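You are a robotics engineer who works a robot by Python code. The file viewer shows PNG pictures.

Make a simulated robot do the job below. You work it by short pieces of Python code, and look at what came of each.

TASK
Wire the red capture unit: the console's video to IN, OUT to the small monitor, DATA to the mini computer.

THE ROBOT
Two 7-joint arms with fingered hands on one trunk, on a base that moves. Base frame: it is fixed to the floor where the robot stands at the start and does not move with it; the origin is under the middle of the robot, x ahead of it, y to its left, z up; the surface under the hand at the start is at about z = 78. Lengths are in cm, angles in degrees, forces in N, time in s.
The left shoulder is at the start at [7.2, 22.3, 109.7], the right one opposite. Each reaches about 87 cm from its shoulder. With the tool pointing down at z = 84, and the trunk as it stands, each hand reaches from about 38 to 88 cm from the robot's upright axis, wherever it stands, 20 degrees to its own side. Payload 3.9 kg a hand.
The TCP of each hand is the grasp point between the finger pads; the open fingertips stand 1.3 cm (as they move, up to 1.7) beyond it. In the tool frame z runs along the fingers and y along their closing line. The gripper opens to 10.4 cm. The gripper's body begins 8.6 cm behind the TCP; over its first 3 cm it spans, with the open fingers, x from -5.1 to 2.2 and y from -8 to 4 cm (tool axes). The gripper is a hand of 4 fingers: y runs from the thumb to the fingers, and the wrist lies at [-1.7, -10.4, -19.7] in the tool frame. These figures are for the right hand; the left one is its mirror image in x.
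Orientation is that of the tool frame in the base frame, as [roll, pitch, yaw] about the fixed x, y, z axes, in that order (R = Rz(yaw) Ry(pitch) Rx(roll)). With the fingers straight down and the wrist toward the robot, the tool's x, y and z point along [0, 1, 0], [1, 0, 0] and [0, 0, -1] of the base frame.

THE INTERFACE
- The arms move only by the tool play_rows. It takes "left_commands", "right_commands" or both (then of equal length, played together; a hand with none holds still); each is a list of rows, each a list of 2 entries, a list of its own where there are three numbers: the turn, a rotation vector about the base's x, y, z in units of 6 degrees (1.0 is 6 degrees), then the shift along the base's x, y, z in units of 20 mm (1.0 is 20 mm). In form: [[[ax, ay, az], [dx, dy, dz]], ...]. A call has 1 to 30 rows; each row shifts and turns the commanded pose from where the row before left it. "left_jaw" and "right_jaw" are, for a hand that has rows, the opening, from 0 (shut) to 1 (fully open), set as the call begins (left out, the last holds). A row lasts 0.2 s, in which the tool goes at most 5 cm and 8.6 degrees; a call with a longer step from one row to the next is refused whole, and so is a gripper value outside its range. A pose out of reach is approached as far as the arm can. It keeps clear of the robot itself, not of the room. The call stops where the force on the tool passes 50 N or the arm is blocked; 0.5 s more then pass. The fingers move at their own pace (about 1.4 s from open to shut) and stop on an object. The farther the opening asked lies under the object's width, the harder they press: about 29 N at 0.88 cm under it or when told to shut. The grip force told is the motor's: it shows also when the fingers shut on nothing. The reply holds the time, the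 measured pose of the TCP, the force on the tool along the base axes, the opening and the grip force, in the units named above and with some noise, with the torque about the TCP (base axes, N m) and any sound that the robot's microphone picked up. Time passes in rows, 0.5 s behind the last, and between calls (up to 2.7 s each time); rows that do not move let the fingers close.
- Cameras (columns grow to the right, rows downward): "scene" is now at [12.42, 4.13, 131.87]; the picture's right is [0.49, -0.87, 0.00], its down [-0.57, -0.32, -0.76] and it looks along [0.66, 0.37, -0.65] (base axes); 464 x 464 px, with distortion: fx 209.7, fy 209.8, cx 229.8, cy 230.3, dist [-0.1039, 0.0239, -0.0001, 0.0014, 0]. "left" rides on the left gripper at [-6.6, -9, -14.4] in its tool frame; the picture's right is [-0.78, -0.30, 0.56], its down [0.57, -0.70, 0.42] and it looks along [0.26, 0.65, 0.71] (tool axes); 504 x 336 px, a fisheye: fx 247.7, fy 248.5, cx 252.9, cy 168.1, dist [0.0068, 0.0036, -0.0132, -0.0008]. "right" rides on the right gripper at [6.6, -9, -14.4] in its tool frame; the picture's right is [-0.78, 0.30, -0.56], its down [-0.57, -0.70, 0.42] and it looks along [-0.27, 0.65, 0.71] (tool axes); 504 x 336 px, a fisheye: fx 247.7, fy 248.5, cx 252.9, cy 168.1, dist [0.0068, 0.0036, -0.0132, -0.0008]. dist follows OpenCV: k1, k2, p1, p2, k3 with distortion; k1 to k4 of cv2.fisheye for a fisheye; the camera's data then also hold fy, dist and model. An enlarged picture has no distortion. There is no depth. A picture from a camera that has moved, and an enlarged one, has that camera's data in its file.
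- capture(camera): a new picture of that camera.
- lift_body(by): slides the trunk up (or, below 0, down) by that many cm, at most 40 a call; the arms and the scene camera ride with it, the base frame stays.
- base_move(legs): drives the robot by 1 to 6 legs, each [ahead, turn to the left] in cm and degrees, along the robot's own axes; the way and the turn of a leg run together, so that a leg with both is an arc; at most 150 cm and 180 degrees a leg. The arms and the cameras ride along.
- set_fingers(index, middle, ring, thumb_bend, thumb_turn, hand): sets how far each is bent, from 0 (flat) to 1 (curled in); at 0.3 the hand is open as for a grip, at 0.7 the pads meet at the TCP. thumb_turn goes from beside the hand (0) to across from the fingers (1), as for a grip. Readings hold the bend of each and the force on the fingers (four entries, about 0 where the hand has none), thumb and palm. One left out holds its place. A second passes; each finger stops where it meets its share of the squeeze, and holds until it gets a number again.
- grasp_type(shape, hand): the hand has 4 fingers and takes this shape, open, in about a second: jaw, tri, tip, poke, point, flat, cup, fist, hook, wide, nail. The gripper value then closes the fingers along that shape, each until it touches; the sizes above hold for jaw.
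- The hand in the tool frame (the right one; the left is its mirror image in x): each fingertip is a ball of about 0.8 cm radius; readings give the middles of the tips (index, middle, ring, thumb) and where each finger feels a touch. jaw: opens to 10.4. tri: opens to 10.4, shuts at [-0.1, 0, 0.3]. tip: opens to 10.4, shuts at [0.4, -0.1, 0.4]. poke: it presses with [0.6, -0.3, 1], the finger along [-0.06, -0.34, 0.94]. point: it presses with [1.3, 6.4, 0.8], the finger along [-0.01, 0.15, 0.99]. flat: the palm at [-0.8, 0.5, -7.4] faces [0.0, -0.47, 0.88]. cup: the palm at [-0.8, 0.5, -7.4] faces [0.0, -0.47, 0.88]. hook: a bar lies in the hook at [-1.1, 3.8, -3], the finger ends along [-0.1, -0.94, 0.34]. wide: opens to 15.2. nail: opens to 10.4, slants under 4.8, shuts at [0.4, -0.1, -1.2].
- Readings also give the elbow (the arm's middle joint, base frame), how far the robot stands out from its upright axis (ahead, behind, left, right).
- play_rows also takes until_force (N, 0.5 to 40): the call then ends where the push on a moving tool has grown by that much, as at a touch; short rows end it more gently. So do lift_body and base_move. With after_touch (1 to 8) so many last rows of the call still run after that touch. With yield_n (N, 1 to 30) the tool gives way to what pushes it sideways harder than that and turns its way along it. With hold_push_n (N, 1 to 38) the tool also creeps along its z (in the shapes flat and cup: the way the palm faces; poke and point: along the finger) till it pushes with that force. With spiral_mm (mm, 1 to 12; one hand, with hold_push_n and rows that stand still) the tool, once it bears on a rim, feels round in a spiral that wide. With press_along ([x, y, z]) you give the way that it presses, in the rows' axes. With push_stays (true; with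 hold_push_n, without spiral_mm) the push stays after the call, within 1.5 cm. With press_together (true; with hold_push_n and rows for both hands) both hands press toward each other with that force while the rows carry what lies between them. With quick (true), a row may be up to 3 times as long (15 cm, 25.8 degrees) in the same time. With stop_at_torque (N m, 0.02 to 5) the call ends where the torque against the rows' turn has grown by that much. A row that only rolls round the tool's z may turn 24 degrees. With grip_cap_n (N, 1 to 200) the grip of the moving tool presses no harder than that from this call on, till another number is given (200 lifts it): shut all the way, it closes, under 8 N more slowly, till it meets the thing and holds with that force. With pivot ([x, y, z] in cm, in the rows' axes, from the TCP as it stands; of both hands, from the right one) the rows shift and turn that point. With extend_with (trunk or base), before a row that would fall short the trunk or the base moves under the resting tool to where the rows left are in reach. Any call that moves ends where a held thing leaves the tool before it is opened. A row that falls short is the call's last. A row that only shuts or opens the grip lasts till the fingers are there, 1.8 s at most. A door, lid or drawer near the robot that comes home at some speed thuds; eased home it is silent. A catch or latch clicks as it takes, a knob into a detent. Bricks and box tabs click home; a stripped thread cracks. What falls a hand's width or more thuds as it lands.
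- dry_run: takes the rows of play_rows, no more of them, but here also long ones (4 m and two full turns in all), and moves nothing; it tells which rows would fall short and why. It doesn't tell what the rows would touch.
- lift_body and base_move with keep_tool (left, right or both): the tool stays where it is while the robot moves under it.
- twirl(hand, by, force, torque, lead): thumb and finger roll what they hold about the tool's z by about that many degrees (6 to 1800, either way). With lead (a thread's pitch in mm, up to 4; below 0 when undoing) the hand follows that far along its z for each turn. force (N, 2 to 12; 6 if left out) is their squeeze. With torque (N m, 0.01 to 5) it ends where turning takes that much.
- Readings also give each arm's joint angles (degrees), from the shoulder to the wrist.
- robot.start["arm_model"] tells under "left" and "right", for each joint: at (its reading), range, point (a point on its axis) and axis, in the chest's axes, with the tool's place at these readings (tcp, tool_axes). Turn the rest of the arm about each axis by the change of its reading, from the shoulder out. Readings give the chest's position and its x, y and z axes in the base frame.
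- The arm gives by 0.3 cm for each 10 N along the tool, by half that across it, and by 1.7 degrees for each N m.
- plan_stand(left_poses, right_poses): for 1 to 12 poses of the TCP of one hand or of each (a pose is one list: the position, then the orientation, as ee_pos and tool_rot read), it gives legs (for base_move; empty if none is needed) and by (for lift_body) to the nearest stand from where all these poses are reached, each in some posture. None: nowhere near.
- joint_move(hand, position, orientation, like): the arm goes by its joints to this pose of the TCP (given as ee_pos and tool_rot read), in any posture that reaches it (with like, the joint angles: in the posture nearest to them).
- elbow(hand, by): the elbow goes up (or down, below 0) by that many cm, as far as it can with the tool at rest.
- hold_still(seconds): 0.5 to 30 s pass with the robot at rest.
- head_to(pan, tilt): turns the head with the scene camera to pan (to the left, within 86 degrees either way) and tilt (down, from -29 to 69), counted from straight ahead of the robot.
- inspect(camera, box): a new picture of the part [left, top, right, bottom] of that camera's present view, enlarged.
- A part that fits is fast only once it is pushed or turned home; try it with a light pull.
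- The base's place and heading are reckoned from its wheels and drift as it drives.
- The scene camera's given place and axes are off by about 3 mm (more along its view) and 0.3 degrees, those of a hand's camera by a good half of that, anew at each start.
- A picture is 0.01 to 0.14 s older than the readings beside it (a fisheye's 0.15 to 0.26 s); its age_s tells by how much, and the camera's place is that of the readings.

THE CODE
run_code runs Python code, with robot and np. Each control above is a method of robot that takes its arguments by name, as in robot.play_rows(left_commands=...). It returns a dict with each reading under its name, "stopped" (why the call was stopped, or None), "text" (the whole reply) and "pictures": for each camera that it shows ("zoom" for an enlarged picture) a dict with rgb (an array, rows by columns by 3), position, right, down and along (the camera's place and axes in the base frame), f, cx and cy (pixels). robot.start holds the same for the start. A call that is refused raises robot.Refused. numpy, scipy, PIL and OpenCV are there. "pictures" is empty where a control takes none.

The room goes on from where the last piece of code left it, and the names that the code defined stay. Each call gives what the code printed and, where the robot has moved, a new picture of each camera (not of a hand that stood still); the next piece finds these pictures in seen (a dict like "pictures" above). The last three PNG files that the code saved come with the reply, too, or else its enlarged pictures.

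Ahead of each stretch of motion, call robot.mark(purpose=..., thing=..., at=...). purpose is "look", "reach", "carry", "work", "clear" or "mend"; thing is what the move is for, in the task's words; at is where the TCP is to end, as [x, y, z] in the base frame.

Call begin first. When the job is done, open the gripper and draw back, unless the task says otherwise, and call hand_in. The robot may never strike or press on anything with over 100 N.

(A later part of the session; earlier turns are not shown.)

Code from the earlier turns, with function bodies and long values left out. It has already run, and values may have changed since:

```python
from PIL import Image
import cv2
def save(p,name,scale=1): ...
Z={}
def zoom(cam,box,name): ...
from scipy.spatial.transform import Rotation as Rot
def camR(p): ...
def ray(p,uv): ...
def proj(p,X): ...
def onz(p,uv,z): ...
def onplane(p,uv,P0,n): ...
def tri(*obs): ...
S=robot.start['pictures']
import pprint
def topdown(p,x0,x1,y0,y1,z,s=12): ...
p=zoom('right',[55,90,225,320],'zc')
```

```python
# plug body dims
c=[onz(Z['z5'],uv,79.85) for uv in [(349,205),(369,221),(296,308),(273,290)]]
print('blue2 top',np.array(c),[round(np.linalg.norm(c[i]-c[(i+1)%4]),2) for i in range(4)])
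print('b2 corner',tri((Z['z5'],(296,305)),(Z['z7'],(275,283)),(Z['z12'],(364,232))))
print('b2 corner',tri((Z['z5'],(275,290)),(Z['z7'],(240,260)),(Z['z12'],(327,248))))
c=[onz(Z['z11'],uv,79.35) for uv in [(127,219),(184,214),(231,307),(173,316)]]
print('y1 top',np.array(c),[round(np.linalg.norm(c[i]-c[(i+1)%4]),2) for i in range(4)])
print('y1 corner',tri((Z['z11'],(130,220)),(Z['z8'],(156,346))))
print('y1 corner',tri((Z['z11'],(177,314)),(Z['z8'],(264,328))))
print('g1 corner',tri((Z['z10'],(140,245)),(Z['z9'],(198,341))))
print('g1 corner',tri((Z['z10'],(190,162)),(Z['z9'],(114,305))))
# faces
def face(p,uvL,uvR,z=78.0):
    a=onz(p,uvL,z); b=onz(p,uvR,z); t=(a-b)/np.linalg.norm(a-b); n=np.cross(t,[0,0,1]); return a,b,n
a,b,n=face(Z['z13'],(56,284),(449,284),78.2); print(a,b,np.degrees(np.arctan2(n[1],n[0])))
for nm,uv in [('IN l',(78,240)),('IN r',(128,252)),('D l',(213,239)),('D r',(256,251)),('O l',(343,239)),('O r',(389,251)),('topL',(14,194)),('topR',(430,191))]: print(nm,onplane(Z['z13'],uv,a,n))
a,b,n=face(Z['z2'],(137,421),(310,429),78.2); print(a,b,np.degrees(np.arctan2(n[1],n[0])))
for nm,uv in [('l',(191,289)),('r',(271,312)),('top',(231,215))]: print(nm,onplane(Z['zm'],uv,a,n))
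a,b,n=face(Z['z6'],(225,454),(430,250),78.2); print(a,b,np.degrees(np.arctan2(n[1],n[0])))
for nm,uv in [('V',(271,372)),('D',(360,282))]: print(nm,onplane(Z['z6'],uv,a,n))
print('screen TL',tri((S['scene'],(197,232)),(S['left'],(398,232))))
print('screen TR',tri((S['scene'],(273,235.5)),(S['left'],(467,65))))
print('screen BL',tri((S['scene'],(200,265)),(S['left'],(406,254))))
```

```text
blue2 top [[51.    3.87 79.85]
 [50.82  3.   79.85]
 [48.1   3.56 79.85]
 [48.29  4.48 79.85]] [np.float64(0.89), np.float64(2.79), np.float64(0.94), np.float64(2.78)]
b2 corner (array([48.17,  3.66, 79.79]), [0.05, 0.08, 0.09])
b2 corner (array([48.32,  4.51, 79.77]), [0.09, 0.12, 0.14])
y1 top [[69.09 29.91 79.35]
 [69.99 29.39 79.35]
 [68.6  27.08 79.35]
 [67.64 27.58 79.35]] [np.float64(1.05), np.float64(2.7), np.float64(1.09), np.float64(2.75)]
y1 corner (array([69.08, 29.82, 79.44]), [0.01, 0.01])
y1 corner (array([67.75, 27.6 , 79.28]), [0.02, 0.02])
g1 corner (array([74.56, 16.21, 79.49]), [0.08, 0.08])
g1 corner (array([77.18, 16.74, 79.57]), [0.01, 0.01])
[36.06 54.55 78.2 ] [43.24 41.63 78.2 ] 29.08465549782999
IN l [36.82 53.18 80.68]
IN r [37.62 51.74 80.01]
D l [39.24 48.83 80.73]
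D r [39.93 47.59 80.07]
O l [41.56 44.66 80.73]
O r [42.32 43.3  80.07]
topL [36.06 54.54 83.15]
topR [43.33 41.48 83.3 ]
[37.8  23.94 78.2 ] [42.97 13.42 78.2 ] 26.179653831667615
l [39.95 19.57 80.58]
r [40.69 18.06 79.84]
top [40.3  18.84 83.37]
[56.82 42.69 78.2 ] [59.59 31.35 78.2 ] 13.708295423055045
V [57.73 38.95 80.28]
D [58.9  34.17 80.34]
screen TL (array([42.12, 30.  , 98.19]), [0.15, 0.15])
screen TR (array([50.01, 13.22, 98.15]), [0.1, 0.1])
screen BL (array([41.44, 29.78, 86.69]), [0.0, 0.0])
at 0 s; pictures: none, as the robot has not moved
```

```python
from scipy.optimize import least_squares
AM=robot.start['arm_model']
def rv(ax,deg):
    ax=np.array(ax,float); ax=ax/np.linalg.norm(ax); t=np.radians(deg); K=np.array([[0,-ax[2],ax[1]],[ax[2],0,-ax[0]],[-ax[1],ax[0],0]])
    return np.eye(3)+np.sin(t)*K+(1-np.cos(t))*K@K
def fk(h,q):
    m=AM[h]; R=np.eye(3); t=np.zeros(3); pts=[]; axs=[]
    for i in range(7):
        p=np.array(m['point'][i]); a=np.array(m['axis'][i])
        pts.append(R@p+t); axs.append(R@a)
        Ri=rv(a,q[i]-m['at'][i]); t=R@(p-Ri@p)+t; R=R@Ri
    return R@np.array(m['tcp'])+t, R@np.array(m['tool_axes']).T, np.array(pts), np.array(axs)
def chest(stand):
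    x,y,hd,z=stand; return np.array([x,y,z]),rv([0,0,1],hd)
def ik(h,P,R,stand,q0,it=60):
    c,Rc=chest(stand); Pl=Rc.T@(np.array(P)-c); Rl=Rc.T@R
    rg=np.array(AM[h]['range']); q=np.array(q0,float); mid=rg.mean(1); hw=(rg[:,1]-rg[:,0])/2
    for k in range(it):
        p,Rr,pts,axs=fk(h,q)
        e=np.r_[Pl-p,20*Rot.from_matrix(Rl@Rr.T).as_rotvec()]
        J=np.vstack([np.cross(axs,p-pts).T,20*axs.T])
        Ji=J.T@np.linalg.inv(J@J.T+1.0*np.eye(6))
        g=-((q-mid)/hw)**7*0.3*(k<it-12)
        dq=Ji@e+(np.eye(7)-np.linalg.pinv(J)@J)@g
        dq=np.degrees(dq); dq*=min(1,25/max(1e-9,np.abs(dq).max()))
        q=np.clip(q+dq,rg[:,0]+1,rg[:,1]-1)
    p,Rr,pts,axs=fk(h,q)
    err=np.linalg.norm(np.r_[Pl-p,20*Rot.from_matrix(Rl@Rr.T).as_rotvec()])
    return q,err,np.minimum(q-rg[:,0],rg[:,1]-q).min(),pts@Rc.T+c
def toolR(yaw,tau,side):
    # side=+1: wrist on the plug's left ; -1: wrist on the plug's right
    a=np.array([np.cos(np.radians(yaw)),np.sin(np.radians(yaw)),0]); l=np.cross([0,0,1],a)
    z=-np.array([0,0,1.])*np.cos(np.radians(tau))+a*np.sin(np.radians(tau)); y=-side*l
    return np.array([np.cross(y,z),y,z]).T
def dirv(yaw): return np.array([np.cos(np.radians(yaw)),np.sin(np.radians(yaw)),0])
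T={'g1':((75.6,17.5,78.8),12),'b1':((50.9,9,78.8),168),'b2':((50.2,2,78.8),168),'y2':((73.5,25.3,78.8),59),
   'con':(np.array([51.76,65.28,81])-2*dirv(15.4),15.4),'IN':(np.array([37.2,52.5,80.4])-2*dirv(29),29),'OUT':(np.array([41.9,44,80.4])-2*dirv(29),29),
   'mon':(np.array([40.3,18.8,80.3])-2*dirv(26),26),'pc':(np.array([58.9,34.2,80.3])-2*dirv(14),14)}
rng=np.random.default_rng(0)
def best(h,P,R,stand,n=6):
    rg=np.array(AM[h]['range']); out=[]
    for k in range(n):
        q0=np.array(AM[h]['at']) if k==0 else np.r_[rng.uniform(10,80),rng.uniform(20,80),rng.uniform(-60,30),rng.uniform(50,110),rng.uniform(-140,140),rng.choice([-70,70]),rng.uniform(-130,130)]
        q,e,m,pts=ik(h,P,R,stand,q0,45)
        if e<0.3: out.append((m,q,pts))
    out.sort(key=lambda o:-o[0]); return out
def uv2xy(u,v): return u*dirv(15.6)[:2]+v*dirv(105.6)[:2]
import time
t0=time.time()
for nm,h,side,tau,stand in [('LR',"left",1,38,(0,0,0,118)),('RI',"right",1,20,(*uv2xy(2,35),15.6,118)),('LI','left',-1,20,(*uv2xy(2,35),15.6,118))]:
    print(nm,stand)
    for k,(P,yaw) in T.items():
        o=best(h,P,toolR(yaw,tau,side),stand)
        print('  ',k,[(round(m),np.round(q).astype(int).tolist(),np.round(p[3]).tolist()) for m,q,p in o[:1]],[ (round(m),np.round(q).astype(int).tolist()) for m,q,p in o[1:] if q[5]*o[0][1][5]<0][:1])
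print(time.time()-t0)
print(onz(S['scene'],(215,409),20),onz(S['scene'],(260,430),20),onz(S['scene'],(290,460),20))
```

```text
LR (0, 0, 0, 118)
   g1 [(63, [50, 40, -58, 67, 77, -26, -67], [31.0, 36.0, 105.0])] [(40, [41, 23, -16, 42, -105, 43, 69])]
   b1 [(12, [87, 8, -116, 56, 108, -103, 124], [37.0, 16.0, 115.0])] [(8, [82, 6, -114, 30, -82, 107, -79])]
   b2 [(4, [82, -8, -111, 33, 104, -111, 120], [34.0, 9.0, 111.0])] []
   y2 [(64, [44, 41, -62, 71, 10, -44, 24], [29.0, 36.0, 103.0])] []
   con [(38, [7, 55, 21, 57, 95, -77, -129], [13.0, 47.0, 103.0])] [(38, [13, 76, -47, 40, -13, 64, 18])]
   IN [(31, [-35, 30, 35, 97, -88, 62, 55], [-8.0, 37.0, 98.0])] [(25, [-33, 24, 36, 119, 78, -67, -103])]
   OUT [(17, [-42, 47, 15, 127, 69, -38, -79], [-9.0, 42.0, 103.0])] [(13, [30, 114, -84, 131, 107, 18, -78])]
   mon [(12, [-38, 16, -2, 132, -142, 48, 97], [-10.0, 29.0, 95.0])] [(8, [-2, 79, -60, 136, -29, -38, 32])]
   pc [(58, [1, 57, -13, 86, -82, 39, 72], [10.0, 46.0, 102.0])] [(36, [0, 60, -15, 108, 74, -37, -75])]
RI (np.float64(-7.485868587938979), np.float64(34.24852947914857), 15.6, 118)
   g1 [(30, [56, 7, 44, 37, 120, 64, -88], [31.0, 21.0, 104.0])] [(26, [58, 24, -58, 28, 25, -69, 129])]
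   b1 [(46, [48, 73, -88, 56, -25, 69, 87], [27.0, -5.0, 113.0])] []
   b2 [(35, [37, 72, -71, 44, -34, 80, 83], [25.0, -6.0, 111.0])] [(24, [21, 60, -15, 63, 104, -91, -68])]
   y2 [(59, [41, 36, -44, 61, 19, -53, 92], [29.0, 8.0, 102.0])] [(45, [68, 47, -89, 47, -118, 36, -90])]
   con [] []
   IN [(27, [97, 6, -110, 80, -104, 88, -1], [31.0, 32.0, 120.0])] [(13, [103, 5, -117, 102, 81, -83, -159])]
   OUT [(29, [94, 23, -111, 93, -112, 86, -1], [35.0, 24.0, 121.0])] [(14, [103, 21, -124, 114, 71, -79, -158])]
   mon [(18, [-26, 5, -23, 126, -42, -85, 99], [-5.0, 11.0, 91.0])] [(14, [73, 74, -106, 130, -143, 87, -8])]
   pc [(33, [84, 36, -104, 72, -116, 82, -20], [36.0, 16.0, 118.0])] [(17, [25, -5, -18, 73, -37, -98, 119])]
LI (np.float64(-7.485868587938979), np.float64(34.24852947914857), 15.6, 118)
   g1 [] []
   b1 [] []
   b2 [] []
   y2 [] []
   con [(15, [30, -8, -19, 67, -38, -97, 121], [11.0, 56.0, 94.0])] [(10, [27, -13, 0, 83, 130, 95, -82])]
   IN [(23, [93, 21, -113, 106, 85, -92, -146], [24.0, 64.0, 120.0])] [(21, [106, 11, -126, 83, -78, 78, 13])]
   OUT [(19, [96, 2, -111, 83, 94, -93, -153], [24.0, 55.0, 119.0])] []
   mon [] []
   pc [] []
16.27035665512085
[21.04 16.26 20.  ] [23.81 -3.38 20.  ] [ 21.08 -16.84  20.  ]
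at 0 s; pictures: none, as the robot has not moved
```

```python
def state_pts(r,h):
    c=np.array(r['chest position']); A=np.array(r['chest axes']).T
    p,R,pts,axs=fk(h,r[h+'_joint angles'])
    return A@p+c,A@R,pts@A.T+c,axs@A.T
def sphere_draw(im,p,X,rad,sc,col=(255,0,0)):
    d=np.array(X)-p['position']; d/=np.linalg.norm(d); e1=np.cross(d,[0,0,1]); e1/=np.linalg.norm(e1); e2=np.cross(d,e1)
    t=np.linspace(0,2*np.pi,40); P=X+rad*(np.outer(np.cos(t),e1)+np.outer(np.sin(t),e2))
    uv=(proj(p,P)+0.5)*sc-0.5; cv2.polylines(im,[np.round(uv).astype(np.int32)],True,col,1)
im=np.array(Image.fromarray(S['scene']['rgb']).resize((1160,1160),Image.LANCZOS))
for h in ['left','right']:
    p,R,pts,axs=state_pts(robot.start,h)
    W=p+R@np.array([1.7 if h=='left' else -1.7,-10.4,-19.7]); print(h,p,W,pts[5],pts[6],np.linalg.norm(W-pts[1]),np.linalg.norm(pts[3]-pts[1]),np.linalg.norm(W-pts[3]))
    for t in np.linspace(0,1,5): sphere_draw(im,S['scene'],pts[3]*(1-t)+W*t,4,2.5)
    for s in [-4,4]: sphere_draw(im,S['scene'],W+s*axs[5],3.5,2.5,(0,255,0))
    sphere_draw(im,S['scene'],S[h]['position'],2,2.5,(0,0,255))
    for f in robot.start[h+'_fingertips']: sphere_draw(im,S['scene'],p+R@np.array(f),0.8,2.5,(255,255,0))
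Image.fromarray(im[150:800]).save('ov.png')
```

```text
left [ 47.07  38.09 103.39] [ 36.64  39.81 123.08] [ 36.6   39.8  123.03] [ 39.91  39.79 118.64] 36.776594819079456 29.064920766414826 35.29913530757752
right [ 58.73   1.29 102.66] [ 48.32  -0.42 122.35] [ 48.27  -0.41 122.3 ] [ 51.59  -0.41 117.92] 45.96313954234138 29.07650962152926 34.282103972743286
at 0 s; pictures: ov.png
```

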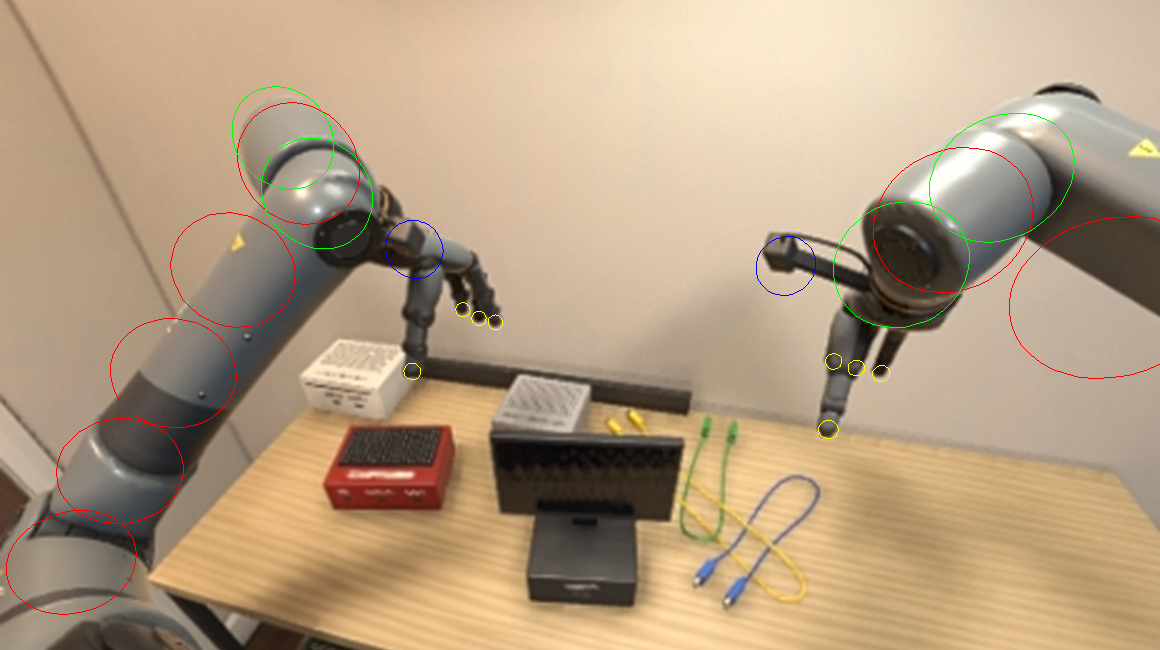

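```python
TZ=77.75
def box(front,yaw,depth,width,z0,z1):
    a=dirv(yaw); c=np.array([front[0],front[1],0])+a*depth/2; c[2]=(z0+z1)/2
    return c,rv([0,0,1],yaw),np.array([depth/2,width/2,(z1-z0)/2])
OB={'screen':box((46.05,21.6),25.5,1.5,18.9,86.5,98.3),'monbase':box((40.4,18.7),26.2,13,11.9,TZ,83.5),'cap':box((39.65,48.1),29,12.2,15.1,TZ,83.4),
    'pc':box((58.2,37),13.7,12,12,TZ,83.6),'con':box((51.5,67.5),15.4,12,12.5,TZ,84.9),'wall':box(uv2xy(84,0),15.6,10,400,0,250),'table':box(uv2xy(33.5,-5),15.6,50,130,73,TZ),'bar':box(uv2xy(80,26),15.6,2,56,TZ,81.2)}
def bdist(P,b):
    c,R,h=b; q=np.abs((P-c)@R)-h; return np.linalg.norm(np.maximum(q,0),axis=1)+np.minimum(q.max(1),0)
def spheres(h,q,stand):
    c,Rc=chest(stand); p,R,pts,axs=fk(h,q); p=Rc@p+c; R=Rc@R; pts=pts@Rc.T+c; axs=axs@Rc.T
    sg=1 if h=='left' else -1; W=pts[5]; out=[]
    def cap(a,b,r,nm,n=6):
        for t in np.linspace(0,1,n): out.append((a*(1-t)+b*t,r,nm))
    cap(pts[1],pts[3],5.3,'upper'); cap(pts[3],pts[4],4.8,'elbow',3); cap(pts[4],W+sg*6.5*axs[5],4.2,'fore',8); cap(W-sg*4*axs[5],W+sg*7*axs[5],3.6,'wrist',4)
    tl=lambda v:p+R@np.array([-sg*v[0],v[1],v[2]])
    cap(W,tl([-1.7,-5,-12.5]),3.8,'flange',4); cap(tl([-3,-4,-11]),tl([-3,1.5,-8]),2.2,'palm',3); cap(tl([0,-4,-11]),tl([0.4,1.5,-8]),2.2,'palm',3)
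    cap(tl([6.8,-9.6,-15.1]),tl([1,-7,-15]),1.7,'cam',3); cap(tl([-3.5,2.5,-2.5]),tl([-1.1,2.5,-2.3]),1.3,'curl',2); cap(tl([0,-3.5,-7.5]),tl([0,-4,-4]),1.7,'thumb',2)
    return out
def clearance(h,q,stand):
    s=spheres(h,q,stand); P=np.array([x[0] for x in s]); r=np.array([x[1] for x in s]); res=[]
    for k,b in OB.items():
        d=bdist(P,b)-r; i=d.argmin(); res.append((round(float(d[i]),1),k,s[i][2]))
    return sorted(res)
def swivel_family(h,P,R,stand,q0,steps=40,ds=5):
    rg=np.array(AM[h]['range']); fam=[]
    q0,e,m,pts=ik(h,P,R,stand,q0)
    if e>0.3: return fam
    for sgn in (1,-1):
        q=q0.copy(); prev=None; part=[]
        for k in range(steps):
            p,Rr,pts,axs=fk(h,q); J=np.vstack([np.cross(axs,p-pts).T,20*axs.T]); n=np.linalg.svd(J)[2][-1]
            if prev is None: n=n*np.sign(n[2])*sgn
            elif n@prev<0: n=-n
            prev=n; q,e,m,pts=ik(h,P,R,stand,q+ds*n,6)
            if e>0.3 or m<2: break
            part.append((q,m,pts))
        fam=part[::-1]+fam if sgn==-1 else fam+part
    return fam
for z in (114,120,124):
    st=(0,0,0,z); print(z)
    for q,m,pts in swivel_family('left',T['g1'][0],toolR(12,38,1),st,[50,40,-58,67,77,-26,-67])[::5]:
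        print('  ',np.round(q),round(m),np.round(pts[3]),[c for c in clearance('left',q,st) if c[1]!='table'][:2])
```

```text
114
   [  87.   44. -112.   65.  160.  -10. -104.] 4 [ 36.  33. 116.] [(3.0, 'bar', 'thumb'), (4.1, 'wall', 'curl')]
   [  84.   46. -109.   69.  142.   -8.  -89.] 22 [ 35.  34. 116.] [(3.0, 'bar', 'thumb'), (4.1, 'wall', 'curl')]
   [  81.   48. -105.   72.  123.   -7.  -73.] 41 [ 35.  35. 115.] [(3.0, 'bar', 'thumb'), (3.6, 'screen', 'fore')]
   [ 76.  49. -99.  73. 104.  -9. -60.] 48 [ 34.  36. 113.] [(2.2, 'screen', 'fore'), (3.0, 'bar', 'thumb')]
   [ 66.  50. -85.  74.  89. -15. -55.] 62 [ 33.  37. 109.] [(0.7, 'screen', 'fore'), (3.0, 'bar', 'thumb')]
   [ 56.  47. -67.  73.  79. -24. -58.] 70 [ 31.  38. 105.] [(-1.4, 'screen', 'fore'), (3.0, 'bar', 'thumb')]
   [ 45.  39. -46.  72.  68. -36. -65.] 62 [ 30.  36. 100.] [(-4.1, 'screen', 'fore'), (3.0, 'bar', 'thumb')]
   [ 40.  30. -30.  71.  59. -45. -72.] 53 [28. 33. 96.] [(-4.0, 'screen', 'fore'), (3.0, 'bar', 'thumb')]
   [ 37.  19. -14.  69.  48. -54. -80.] 42 [28. 29. 94.] [(-4.8, 'screen', 'fore'), (3.0, 'bar', 'thumb')]
   [ 37.   7.   2.  67.  37. -60. -89.] 30 [28. 24. 93.] [(-3.9, 'screen', 'fore'), (3.0, 'bar', 'thumb')]
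   [ 41.  -3.  18.  65.  25. -65. -98.] 20 [29. 19. 94.] [(-3.5, 'screen', 'fore'), (3.0, 'bar', 'thumb')]
   [  47.  -11.   35.   63.   14.  -68. -107.] 12 [30. 15. 96.] [(-3.4, 'screen', 'fore'), (3.0, 'bar', 'thumb')]
   [  56.  -16.   53.   61.    3.  -69. -116.] 7 [31. 13. 99.] [(-3.7, 'screen', 'fore'), (3.0, 'bar', 'thumb')]
   [  65.  -19.   71.   59.   -8.  -68. -124.] 4 [ 32.  11. 102.] [(-2.5, 'screen', 'fore'), (3.0, 'bar', 'thumb')]
120
   [  76.   38. -105.   54.  160.  -12. -112.] 4 [ 36.  31. 117.] [(3.0, 'bar', 'thumb'), (4.1, 'wall', 'curl')]
   [  73.   40. -100.   58.  141.  -10.  -98.] 23 [ 35.  33. 116.] [(3.0, 'bar', 'thumb'), (4.1, 'wall', 'curl')]
   [ 70.  42. -95.  61. 122. -10. -83.] 42 [ 35.  34. 115.] [(3.0, 'bar', 'thumb'), (4.0, 'screen', 'fore')]
   [ 64.  42. -86.  63. 103. -12. -72.] 61 [ 34.  35. 113.] [(2.4, 'screen', 'fore'), (3.0, 'bar', 'thumb')]
   [ 55.  41. -70.  63.  88. -19. -69.] 61 [ 32.  35. 109.] [(0.6, 'screen', 'fore'), (3.0, 'bar', 'thumb')]
   [ 46.  35. -49.  62.  74. -30. -73.] 58 [ 30.  34. 105.] [(-2.0, 'screen', 'fore'), (3.0, 'bar', 'thumb')]
   [ 40.  26. -32.  61.  63. -38. -79.] 49 [ 29.  31. 102.] [(-3.9, 'screen', 'fore'), (3.0, 'bar', 'thumb')]
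   [ 37.  17. -16.  59.  52. -46. -87.] 40 [ 28.  28. 100.] [(-4.7, 'screen', 'fore'), (3.0, 'bar', 'thumb')]
   [ 38.   7.   1.  57.  40. -52. -95.] 30 [28. 23. 99.] [(-4.0, 'screen', 'fore'), (3.0, 'bar', 'thumb')]
   [  41.   -2.   18.   55.   29.  -57. -104.] 21 [ 29.  20. 100.] [(-3.7, 'screen', 'fore'), (3.0, 'bar', 'thumb')]
   [  47.   -9.   36.   53.   17.  -60. -113.] 14 [ 30.  16. 102.] [(-3.1, 'screen', 'fore'), (3.0, 'bar', 'thumb')]
   [  55.  -13.   55.   51.    6.  -61. -121.] 10 [ 31.  14. 104.] [(-1.7, 'screen', 'fore'), (3.0, 'bar', 'thumb')]
   [  63.  -14.   74.   48.   -6.  -60. -128.] 9 [ 33.  13. 107.] [(0.0, 'screen', 'fore'), (3.0, 'bar', 'thumb')]
124
   [  70.   32.  -99.   43.  161.  -16. -119.] 3 [ 36.  29. 117.] [(3.0, 'bar', 'thumb'), (4.1, 'wall', 'curl')]
   [  66.   34.  -92.   47.  142.  -14. -107.] 22 [ 35.  31. 116.] [(3.0, 'bar', 'thumb'), (4.1, 'wall', 'curl')]
   [ 62.  35. -84.  51. 123. -14. -94.] 41 [ 34.  32. 114.] [(3.0, 'bar', 'thumb'), (4.1, 'screen', 'fore')]
   [ 56.  35. -73.  53. 104. -17. -85.] 51 [ 33.  32. 112.] [(2.5, 'screen', 'fore'), (3.0, 'bar', 'thumb')]
   [ 49.  32. -57.  53.  87. -24. -83.] 51 [ 31.  32. 109.] [(0.6, 'screen', 'fore'), (3.0, 'bar', 'thumb')]
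   [ 43.  24. -36.  52.  71. -33. -87.] 47 [ 30.  30. 106.] [(-1.4, 'screen', 'fore'), (3.0, 'bar', 'thumb')]
   [ 40.  16. -19.  50.  59. -40. -93.] 39 [ 29.  27. 105.] [(-2.3, 'screen', 'fore'), (3.0, 'bar', 'thumb')]
   [  40.    8.   -1.   48.   47.  -46. -101.] 31 [ 29.  24. 104.] [(-2.5, 'screen', 'fore'), (3.0, 'bar', 'thumb')]
   [  43.    1.   17.   46.   34.  -50. -108.] 24 [ 29.  21. 105.] [(-2.0, 'screen', 'fore'), (3.0, 'bar', 'thumb')]
   [  48.   -5.   35.   43.   22.  -53. -116.] 18 [ 30.  18. 106.] [(-1.0, 'screen', 'fore'), (3.0, 'bar', 'thumb')]
   [  54.   -8.   54.   40.   10.  -54. -124.] 15 [ 32.  17. 108.] [(0.3, 'screen', 'fore'), (3.0, 'bar', 'thumb')]
   [  61.   -9.   73.   37.   -2.  -53. -131.] 14 [ 33.  16. 110.] [(1.7, 'screen', 'fore'), (3.0, 'bar', 'thumb')]
   [  68.   -8.   92.   34.  -15.  -51. -137.] 15 [ 34.  16. 112.] [(3.0, 'bar', 'thumb'), (3.2, 'screen', 'fore')]
at 0 s; pictures: none, as the robot has not moved
```

```python
Ut=dirv(15.6); Vt=dirv(105.6)
X,e=tri((S['scene'],(401,391)),(S['left'],(481.5,307))); print('red button',X,e,X@Ut,X@Vt)
for z in (X[2]-2,):
    for uv in [(108,338),(255,378),(447,426)]: P=onz(S['scene'],uv,z); print(z,P,P@Ut,P@Vt)
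for z in (15,25,35):
    for uv in [(135,358),(348,421)]: P=onz(S['scene'],uv,z); print('low shelf',z,P,P@Ut,P@Vt)
for st in [(0,0,-20,130),(5,0,0,128),(4,-0.7,-20,134)]:
    print(st)
    for k,q0 in [('g1',[50,40,-58,67,77,-26,-67]),('b1',[87,8,-116,56,108,-103,124])]:
        fam=swivel_family('left',T[k][0],toolR(T[k][1],38,1),st,q0,steps=28)
        for q,m,pts in fam[::8]:
            print('  ',k,np.round(q),round(m),np.round(pts[3]),[c for c in clearance('left',q,st) if c[1]=='screen'][:1])
zoom('scene',[100,310,400,464],'base')
```

```text
red button [ 27.5   12.03 109.92] [18.99, 18.99] 29.724209472438183 4.192519665605266
107.92332977715381 [ 13.55  20.69 107.92] 18.620199924169203 16.28523094339301
107.92332977715381 [ 18.38   4.61 107.92] 18.94426859869701 -0.5064182546192133
107.92332977715381 [ 22.87 -12.01 107.92] 18.798672206992347 -17.715648556135278
low shelf 15 [18.69 63.98 15.  ] 35.20456290413939 56.59355118976172
low shelf 15 [ 44.86 -36.62  15.  ] 33.35619752466354 -47.32943693172665
low shelf 25 [18.15 58.86 25.  ] 33.310882321836715 51.80569511370037
low shelf 25 [ 42.08 -33.13  25.  ] 31.62067261785293 -43.22510612308804
low shelf 35 [17.62 53.73 35.  ] 31.41720173953403 47.01783903763902
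low shelf 35 [ 39.3  -29.64  35.  ] 29.88514771104233 -39.120775314449446
(0, 0, -20, 130)
   g1 [  71.   47. -144.   64.  111.   32.  -36.] 3 [ 43.  24. 125.] [(3.5, 'screen', 'fore')]
   g1 [  58.   57. -114.   65.   96.   18.  -44.] 33 [ 41.  29. 123.] [(3.6, 'screen', 'fore')]
   g1 [ 43.  59. -88.  65.  74.   9. -39.] 59 [ 38.  32. 119.] [(2.7, 'screen', 'fore')]
   g1 [ 35.  57. -77.  60.  40.   9. -13.] 58 [ 36.  33. 117.] [(1.6, 'screen', 'fore')]
   g1 [ 31.  54. -69.  54.  10.  12.  10.] 52 [ 35.  33. 115.] [(1.1, 'screen', 'fore')]
   g1 [ 26.  49. -55.  47. -20.  17.  30.] 45 [ 34.  32. 113.] [(0.2, 'screen', 'fore')]
   b1 [  80.   16. -143.   59.  130.  -79.  125.] 4 [ 42.   7. 124.] [(2.2, 'screen', 'palm')]
   b1 [  71.   27. -119.   62.  105.  -90.  131.] 25 [ 43.  13. 122.] [(2.2, 'screen', 'palm')]
   b1 [  55.   31.  -90.   63.   79. -105.  132.] 10 [ 41.  18. 116.] [(2.2, 'screen', 'palm')]
(5, 0, 0, 128)
   g1 [ 50.  39. -89.  54.   9.   9.  15.] 52 [ 35.  35. 114.] [(1.4, 'screen', 'fore')]
   g1 [ 53.  40. -94.  60.  39.   5. -10.] 53 [ 36.  35. 115.] [(1.6, 'screen', 'fore')]
   g1 [ 55.  41. -93.  64.  67.   1. -38.] 54 [ 36.  35. 116.] [(2.2, 'screen', 'fore')]
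   g1 [ 48.  40. -75.  65.  79.  -9. -63.] 63 [ 35.  36. 114.] [(2.3, 'screen', 'fore')]
   g1 [ 34.  30. -43.  63.  67. -26. -78.] 53 [ 31.  33. 108.] [(-0.6, 'screen', 'fore')]
   g1 [ 28.  15. -16.  61.  52. -40. -92.] 38 [ 29.  27. 105.] [(-2.4, 'screen', 'fore')]
   g1 [  30.   -1.   11.   58.   36.  -50. -107.] 22 [ 29.  21. 104.] [(-2.2, 'screen', 'fore')]
   b1 [  84.   -8. -142.   47.  130.  -88.  122.] 5 [ 39.  10. 121.] [(2.2, 'screen', 'palm')]
   b1 [  75.    2. -119.   51.  103.  -97.  128.] 18 [ 40.  15. 119.] [(2.2, 'screen', 'palm')]
   b1 [  61.    6.  -93.   51.   73. -110.  127.] 5 [ 38.  18. 113.] [(2.2, 'screen', 'palm')]
(4, -0.7, -20, 134)
   g1 [  66.   45. -144.   65.  117.   36.  -43.] 3 [ 47.  23. 127.] [(4.3, 'screen', 'fore')]
   g1 [  54.   56. -114.   67.  103.   22.  -53.] 33 [ 44.  29. 125.] [(4.6, 'screen', 'fore')]
   g1 [ 38.  58. -84.  68.  89.  10. -58.] 63 [ 41.  33. 122.] [(4.2, 'screen', 'fore')]
   g1 [ 27.  56. -69.  65.  57.   6. -38.] 63 [ 38.  33. 119.] [(2.5, 'screen', 'fore')]
   g1 [ 24.  53. -64.  60.  28.   8. -13.] 58 [ 37.  33. 117.] [(1.6, 'screen', 'fore')]
   g1 [ 20.  49. -55.  53.  -2.  12.  10.] 51 [ 35.  32. 115.] [(1.1, 'screen', 'fore')]
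   g1 [ 17.  43. -40.  47. -33.  18.  28.] 45 [ 34.  31. 113.] [(-0.1, 'screen', 'fore')]
   b1 [  77.   14. -143.   62.  128.  -75.  129.] 4 [ 46.   7. 126.] [(2.2, 'screen', 'palm')]
   b1 [  67.   26. -120.   65.  103.  -86.  136.] 27 [ 46.  13. 124.] [(2.2, 'screen', 'palm')]
   b1 [  51.   31.  -92.   65.   77. -101.  136.] 14 [ 44.  18. 118.] [(2.2, 'screen', 'palm')]
   b1 [  36.   26.  -67.   62.   53. -113.  130.] 2 [ 39.  19. 113.] [(2.2, 'screen', 'palm')]
base (464, 464, 3) {'position': array([ 12.42,   4.13, 131.87]), 'right': array([ 0.49, -0.87,  0.  ]), 'down': array([-0.57, -0.32, -0.76]), 'along': array([ 0.66,  0.37, -0.65]), 'f': 288.1, 'cx': 202.4, 'cy': 96.9, 'age_s': 0.034}
at 0 s; pictures: base.png
```

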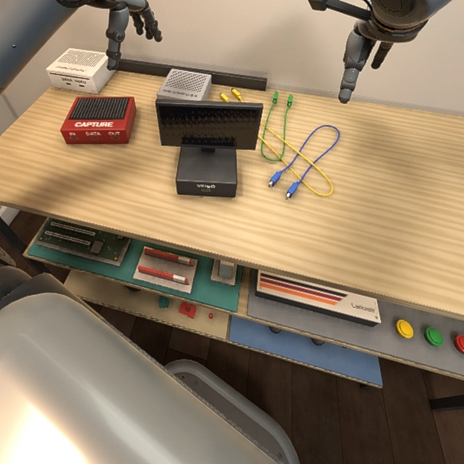

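```python
for st in [(0,0,0,118),(0,0,0,123)]:
    print(st)
    for k,q0 in [('g1',[41,23,-16,42,-105,43,69]),('b1',[82,6,-114,30,-82,107,-79]),('pc',[1,57,-13,86,-82,39,72])]:
        fam=swivel_family('left',T[k][0],toolR(T[k][1],38,1),st,q0,steps=30)
        for q,m,pts in fam[::6]:
            print('  ',k,np.round(q),round(m),np.round(pts[3]),[c for c in clearance('left',q,st) if c[1]=='screen'][:1])
st=(0,0,15.6,120)
for k,P,yaw,side,tau in [('g2 RR',(76.5,10.5,78.8),11,-1,38),('b2 RI',(50.2,2,78.8),168,1,20),('mon RI',T['mon'][0],26,1,20),('mon RR',T['mon'][0],26,-1,38),('IN RR',T['IN'][0],29,-1,38),('OUT RR',T['OUT'][0],29,-1,38)]:
    for m,q,pts in best('right',P,toolR(yaw,tau,side),st,8)[:3]:
        print(k,round(m),np.round(q),np.round(pts[3]),[c for c in clearance('right',q,st) if c[1]=='screen'][:1])
```

```text
(0, 0, 0, 118)
   g1 [  68.   44. -105.   57.   13.   12.   29.] 42 [ 34.  35. 112.] [(1.1, 'screen', 'fore')]
   g1 [ 63.  43. -96.  52. -10.  15.  45.] 50 [ 33.  35. 110.] [(1.0, 'screen', 'fore')]
   g1 [ 58.  41. -83.  47. -32.  20.  57.] 45 [ 32.  35. 108.] [(0.4, 'screen', 'fore')]
   g1 [ 52.  38. -66.  44. -54.  26.  65.] 42 [ 31.  34. 106.] [(-0.5, 'screen', 'fore')]
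   g1 [ 47.  34. -47.  42. -75.  32.  70.] 40 [ 31.  33. 103.] [(-1.4, 'screen', 'fore')]
   g1 [ 42.  26. -24.  41. -98.  40.  70.] 39 [ 30.  31. 101.] [(-3.1, 'screen', 'fore')]
   g1 [  39.   18.   -4.   42. -117.   47.   68.] 40 [29. 28. 99.] [(-4.5, 'screen', 'fore')]
   g1 [  39.    9.   17.   44. -135.   53.   63.] 29 [29. 25. 98.] [(-3.7, 'screen', 'fore')]
   g1 [  42.   -1.   38.   47. -152.   58.   56.] 12 [29. 21. 98.] [(-4.9, 'screen', 'fore')]
   b1 [  90.    1. -144.   32.  -51.  100.  -81.] 3 [ 36.  13. 115.] [(2.2, 'screen', 'palm')]
   b1 [  84.    5. -124.   30.  -72.  105.  -79.] 10 [ 36.  15. 113.] [(2.2, 'screen', 'palm')]
   b1 [  78.    8. -101.   30.  -97.  111.  -79.] 4 [ 36.  16. 111.] [(2.2, 'screen', 'palm')]
   pc [ 36.  86. -78. 103.  17.   7.   4.] 41 [ 16.  50. 116.] [(5.0, 'screen', 'flange')]
   pc [ 30.  85. -70.  98.  -4.  10.  22.] 46 [ 16.  50. 115.] [(5.0, 'screen', 'flange')]
   pc [ 23.  82. -60.  94. -24.  14.  40.] 50 [ 15.  50. 113.] [(5.0, 'screen', 'flange')]
   pc [ 15.  77. -47.  90. -43.  19.  54.] 54 [ 14.  50. 111.] [(4.9, 'screen', 'wrist')]
   pc [  7.  70. -32.  88. -62.  27.  66.] 56 [ 12.  49. 107.] [(4.3, 'screen', 'wrist')]
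   pc [  1.  56. -13.  86. -83.  40.  72.] 58 [ 10.  46. 101.] [(4.0, 'screen', 'wrist')]
   pc [ -0.  41.   2.  86. -99.  53.  72.] 58 [10. 41. 96.] [(4.0, 'screen', 'wrist')]
   pc [   1.   25.   17.   87. -114.   66.   67.] 48 [11. 35. 92.] [(4.2, 'screen', 'wrist')]
   pc [   6.    9.   31.   89. -129.   78.   60.] 32 [13. 28. 90.] [(4.5, 'screen', 'wrist')]
   pc [  14.   -5.   47.   91. -143.   87.   50.] 18 [16. 22. 90.] [(5.0, 'screen', 'flange')]
(0, 0, 0, 123)
   g1 [  62.   36. -104.   46.   19.   15.   21.] 43 [ 34.  32. 113.] [(0.6, 'screen', 'fore')]
   g1 [ 58.  35. -93.  41.  -3.  18.  34.] 39 [ 33.  32. 111.] [(0.0, 'screen', 'fore')]
   g1 [ 53.  33. -79.  35. -26.  22.  45.] 33 [ 32.  32. 109.] [(-0.8, 'screen', 'fore')]
   g1 [ 49.  29. -61.  31. -48.  27.  51.] 29 [ 31.  31. 108.] [(-2.1, 'screen', 'fore')]
   g1 [ 46.  25. -42.  29. -70.  32.  54.] 27 [ 31.  30. 107.] [(-3.5, 'screen', 'fore')]
   g1 [ 43.  19. -19.  28. -94.  37.  55.] 26 [ 30.  28. 105.] [(-4.5, 'screen', 'fore')]
   g1 [  42.   14.    2.   29. -114.   42.   54.] 27 [ 30.  26. 104.] [(-3.5, 'screen', 'fore')]
   g1 [  42.    7.   24.   31. -134.   47.   51.] 29 [ 30.  24. 104.] [(-4.3, 'screen', 'fore')]
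   g1 [  44.    0.   45.   34. -152.   51.   46.] 12 [ 30.  22. 104.] [(-4.7, 'screen', 'fore')]
   pc [ 30.  79. -74.  97.  23.   6.  -6.] 47 [ 17.  49. 117.] [(5.0, 'screen', 'flange')]
   pc [ 25.  77. -69.  92.   1.   9.  13.] 52 [ 16.  49. 116.] [(5.0, 'screen', 'flange')]
   pc [ 20.  74. -60.  88. -20.  13.  30.] 56 [ 15.  49. 114.] [(5.0, 'screen', 'flange')]
   pc [ 14.  70. -48.  84. -40.  18.  46.] 60 [ 14.  48. 112.] [(5.0, 'screen', 'flange')]
   pc [  7.  63. -33.  81. -60.  26.  57.] 63 [ 12.  47. 109.] [(4.7, 'screen', 'wrist')]
   pc [  2.  50. -15.  79. -82.  38.  64.] 65 [ 11.  44. 104.] [(4.3, 'screen', 'wrist')]
   pc [ -0.  36.   1.  79. -99.  50.  64.] 59 [ 10.  39. 100.] [(4.3, 'screen', 'wrist')]
   pc [   2.   21.   17.   80. -114.   63.   59.] 44 [11. 33. 96.] [(4.6, 'screen', 'wrist')]
   pc [   6.    6.   33.   82. -129.   74.   52.] 29 [13. 27. 95.] [(5.0, 'screen', 'wrist')]
   pc [  15.   -7.   50.   85. -144.   82.   43.] 16 [16. 21. 95.] [(5.0, 'screen', 'flange')]
g2 RR 51 [ 62.  32. -75.  53. 106. -22. -86.] [ 41. -20. 110.] [(12.6, 'screen', 'fore')]
g2 RR 43 [ 47.  20. -35.  52.  69. -39. -88.] [ 37. -18. 103.] [(12.5, 'screen', 'fore')]
g2 RR 39 [  67.   30. -106.   41.    9.   20.   32.] [ 42. -19. 111.] [(17.7, 'screen', 'palm')]
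b2 RI 54 [ 57.  61. -93.  83. -39.  37. 118.] [ 38. -34. 114.] [(8.2, 'screen', 'palm')]
b2 RI 51 [ 53.  60. -87.  82. -45.  39. 121.] [ 38. -34. 113.] [(8.2, 'screen', 'palm')]
b2 RI 49 [ 61.  61. -98.  84. -34.  35. 115.] [ 39. -33. 115.] [(8.2, 'screen', 'palm')]
mon RI 23 [  95.   -0. -110.   77. -101.   90.    6.] [ 37.  -0. 120.] [(5.6, 'screen', 'cam')]
mon RI 23 [  95.   -0. -110.   77. -101.   90.    6.] [ 37.  -0. 120.] [(5.6, 'screen', 'cam')]
mon RI 19 [ 100.   -0. -116.   99.   82.  -86. -153.] [ 37.   0. 122.] [(5.6, 'screen', 'cam')]
mon RR 25 [ 37.  44. -84. 119.   4. -35.  -5.] [ 34. -30. 103.] [(6.2, 'screen', 'curl')]
mon RR 25 [ 36.  44. -83. 119.   4. -36.  -6.] [ 34. -31. 102.] [(6.2, 'screen', 'curl')]
mon RR 24 [ 19.  36. -68. 120.  13. -42. -30.] [ 27. -30.  97.] [(6.2, 'screen', 'curl')]
OUT RR 22 [ 60.  -1. -88.  67.  25. -28.  -6.] [ 35.  -5. 105.] [(-0.3, 'screen', 'wrist')]
OUT RR 20 [  60.   -3.  -71.   53. -126.   27.  131.] [ 34.  -4. 106.] [(-3.4, 'screen', 'fore')]
OUT RR 20 [  58.   -3.  -68.   53. -128.   29.  129.] [ 34.  -5. 105.] [(-3.3, 'screen', 'fore')]
at 0 s; pictures: none, as the robot has not moved
```

```python
def P3(u,v,z): return np.r_[uv2xy(u,v),z]
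jobs=[('g2 RR','right',(76.7,10.5,78.8),11,-1,38),('y2 RR','right',(73.5,25.3,78.8),59,-1,38),('IN RR','right',T['IN'][0],29,-1,38),('DATA RR','right',np.array([39.6,48.2,80.4])-2*dirv(29),29,-1,38),
 ('b2 RI','right',(50.2,2,78.8),168,1,20),('mon RI','right',T['mon'][0],26,1,20),('mon RR','right',T['mon'][0],26,-1,38),('OUT RI','right',T['OUT'][0],29,1,20),
 ('con LR','left',T['con'][0],15.4,1,38),('g1 LR','left',P3(48,52,78.8),20,1,38),('OUT LR','left',T['OUT'][0],29,1,38),('pc LR','left',T['pc'][0],14,1,38)]
for u,v,hd in [(1,14,30)]:
  for z in (114,124):
    st=(*uv2xy(u,v),hd,z); print(np.round(st,1))
    for k,h,P,yaw,side,tau in jobs:
        o=best(h,P,toolR(yaw,tau,side),st,5)
        print('  ',k,[(round(m),np.round(q).astype(int).tolist(),[c for c in clearance(h,q,st) if c[1]=='screen'][0][::2]) for m,q,pts in o[:2]])
```

```text
[ -2.8  13.8  30.  114. ]
   g2 RR [(64, [28, 66, -34, 79, 100, -36, -90], (12.8, 'fore')), (55, [27, 61, -35, 57, -57, 40, 58], (17.3, 'wrist'))]
   y2 RR []
   IN RR [(40, [41, 24, -69, 104, 15, -50, -11], (7.6, 'wrist')), (39, [47, 27, -75, 105, 15, -48, -3], (7.6, 'elbow'))]
   DATA RR [(30, [88, 39, -117, 108, -5, -29, 58], (2.3, 'fore')), (19, [28, 24, -41, 101, -145, 53, 130], (-1.5, 'fore'))]
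   b2 RI [(50, [3, 95, -42, 94, -32, 50, 103], (8.2, 'palm')), (36, [-14, 82, -4, 108, 118, -58, -43], (8.2, 'palm'))]
   mon RI [(23, [97, 43, -116, 121, -108, 91, 20], (5.6, 'cam')), (23, [97, 43, -116, 121, -108, 91, 20], (5.6, 'cam'))]
   mon RR [(8, [33, 98, -86, 136, -50, -12, 59], (6.2, 'curl'))]
   OUT RI [(23, [99, 7, -109, 66, -94, 92, -5], (8.5, 'palm')), (9, [102, 8, -112, 90, 90, -89, -163], (8.5, 'palm'))]
   con LR [(61, [47, 45, -41, 72, 101, -54, -105], (29.0, 'palm')), (55, [43, 40, -31, 72, 92, -60, -105], (29.0, 'palm'))]
   g1 LR [(52, [18, 73, -43, 92, -52, 38, 49], (30.4, 'palm')), (34, [3, 26, 4, 110, 68, -80, -102], (30.4, 'palm'))]
   OUT LR [(36, [15, 38, -28, 108, -125, 50, 110], (8.5, 'palm')), (36, [24, 48, -39, 108, -121, 42, 119], (8.5, 'palm'))]
   pc LR [(53, [74, 30, -93, 68, -55, 17, 83], (3.6, 'wrist')), (50, [57, 27, -70, 87, 61, -33, -49], (2.1, 'fore'))]
[ -2.8  13.8  30.  124. ]
   g2 RR [(41, [34, 54, -60, 43, -23, 33, 32], (17.9, 'palm')), (34, [26, 39, -12, 36, -76, 47, 43], (17.1, 'fore'))]
   y2 RR []
   IN RR [(27, [16, 4, -52, 89, 7, -44, -42], (6.1, 'wrist')), (2, [80, 20, -104, 85, -162, 28, -147], (7.1, 'fore'))]
   DATA RR [(45, [24, 22, -63, 97, 10, -39, -25], (2.2, 'wrist')), (29, [9, 6, -46, 96, 11, -46, -54], (1.4, 'wrist'))]
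   b2 RI [(65, [6, 78, -48, 79, -40, 49, 99], (8.2, 'palm')), (59, [32, 87, -87, 85, -14, 41, 84], (8.2, 'palm'))]
   mon RI [(26, [81, 35, -117, 108, -119, 89, 22], (5.6, 'cam')), (17, [-24, -6, -36, 107, -58, -93, 124], (5.6, 'cam'))]
   mon RR [(28, [-30, 36, -11, 116, -111, 39, 72], (6.2, 'curl')), (27, [-13, 68, -34, 117, -107, 14, 95], (6.2, 'curl'))]
   OUT RI [(23, [83, 0, -107, 52, -108, 90, -7], (8.5, 'palm')), (4, [26, -19, -45, 56, -30, -106, 149], (8.5, 'palm'))]
   con LR [(51, [43, 31, -32, 53, 94, -56, -121], (29.0, 'palm')), (36, [59, 39, -97, 38, -4, 45, 20], (29.0, 'palm'))]
   g1 LR [(68, [12, 55, -37, 76, -61, 42, 40], (30.4, 'palm')), (67, [16, 59, -45, 77, -53, 38, 37], (30.4, 'palm'))]
   OUT LR [(43, [52, 55, -98, 101, -23, -14, 41], (8.5, 'palm')), (40, [45, 54, -90, 104, -9, -16, 21], (8.5, 'palm'))]
   pc LR [(44, [56, 21, -80, 72, 66, -20, -56], (1.7, 'fore')), (40, [69, 21, -107, 62, 6, 6, 24], (5.0, 'flange'))]
at 0 s; pictures: none, as the robot has not moved
```

```python
def show(r,hs=('left','right')):
    print('t',r['time'],'stopped',r['stopped'],'base',r.get('robot x, y, heading'),'chest',r.get('chest position'))
    for h in hs:
        print(' ',h,'pos',r[h+'_ee_pos'],'rot',r[h+'_tool_rot'],'F',r[h+'_force'],'T',r[h+'_wrist_torque'],'w',r[h+'_width'],'g',r[h+'_gripper_force'])
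        print('    q',r[h+'_joint angles'],'tips',r[h+'_fingertips'],'ff',r[h+'_finger forces'])
    for l in r['text'].split('\n'):
        if not any(l.startswith(k) for k in ('left_','right_','time','chest','stands','head pan','robot x','trunk')): print('  >',l)
robot.mark(purpose='reach',thing='green video cable',at=[49,44,110])
r=robot.lift_body(by=7); show(r,())
r=robot.base_move(legs=[[-24,0],[0,30],[26.6,0]]); show(r)
r=robot.head_to(pan=-5,tilt=42); show(r,())
```

```text
t 1.4 stopped None base [-0.1, -0.1, 0.0] chest [-0.04, -0.06, 116.69]
t 6.6 stopped None base [-0.65, 13.72, 30.5] chest [-0.8, 13.7, 116.75]
  left pos [20.28, 70.42, 110.2] rot [-179.9, 0.0, 120.6] F [0.2, -0.1, -0.3] T [0.02, -0.02, -0.01] w 10.36 g 0.1
    q [6.8, 65.8, 25.0, 131.4, 68.4, -98.5, 30.1] tips [[-1.22, 5.87, 0.28], [1.11, 5.9, 0.43], [3.48, 6.07, 0.02], [0.07, -6.01, 0.09]] ff [0.0, 0.0, 0.1, 0.0, 0.0, 0.1]
  right pos [48.92, 44.73, 109.54] rot [-179.9, 0.0, 120.6] F [-0.7, 0.2, 0.3] T [-0.04, 0.01, -0.02] w 10.37 g 0.0
    q [91.0, 45.0, -61.1, 88.9, -114.2, 86.7, -118.6] tips [[1.18, 5.91, 0.28], [-1.14, 6.02, 0.38], [-3.52, 6.08, 0.03], [0.0, -5.99, 0.13]] ff [0.1, 0.1, 0.1, 0.0, 0.0, 0.0]
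t 8.0 stopped None base [-0.66, 13.72, 30.5] chest [-1.01, 13.7, 116.86]
at 8 s; pictures: scene, right, left
```

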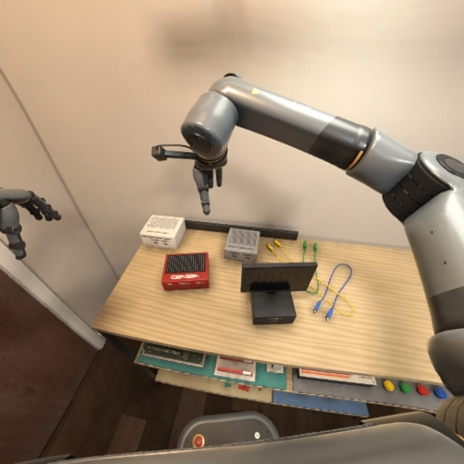

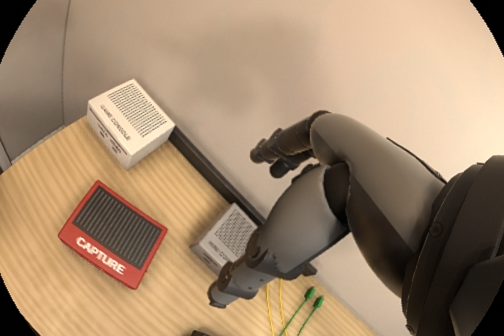

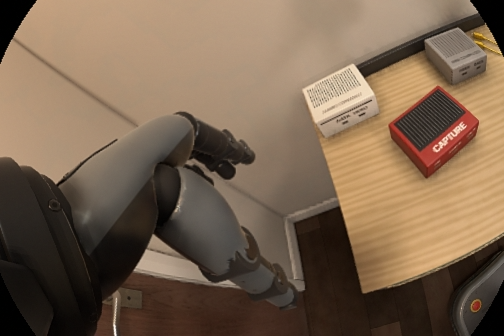

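```python
cur={k:v for k,v in seen.items()}
def zat(cam,X,half,name,base=None,quiet=True):
    p=(base or cur)[cam]; u,v=proj(p,X); H,W=p['rgb'].shape[:2]
    u=float(np.clip(u,half,W-half)); v=float(np.clip(v,half,H-half))
    r=robot.inspect(camera=cam,box=[u-half,v-half,u+half,v+half]); q=r['pictures']['zoom']; Z[name]=q
    return q
def sheet(names,fn,ims=None):
    ims=ims or [np.array(Z[n]['rgb']).astype(np.uint8) for n in names]
    H=max(i.shape[0] for i in ims)
    Image.fromarray(np.hstack([np.pad(i,((0,H-i.shape[0]),(0,0),(0,0))) for i in ims])).save(fn)
for cam,half in (('scene',30),('left',45),('right',50)):
    save(zat(cam,(39.6,48.2,80.4),half,'cap_'+cam),'cap_'+cam+'.png')
```

```text
at 8 s; pictures: cap_scene.png, cap_left.png, cap_right.png
```

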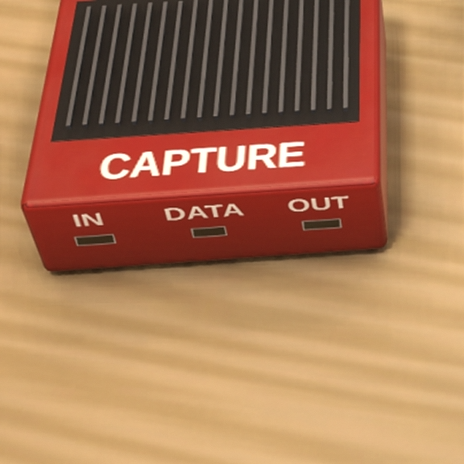

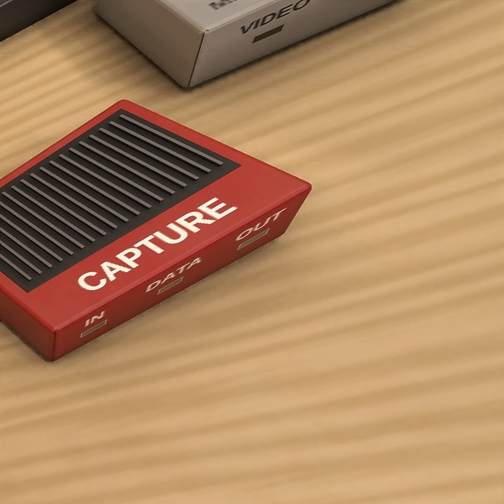

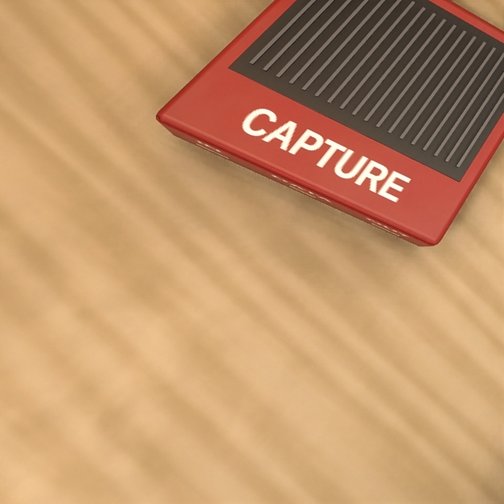

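```python
save(zat('scene',(76,14,78.8),20,'g_scene'),'a.png')
save(zat('right',(76,14,78.8),25,'g_right'),'b.png')
save(zat('left',(51.8,65.3,81),30,'con_left'),'c.png')
```

```text
at 8 s; pictures: a.png, b.png, c.png
```

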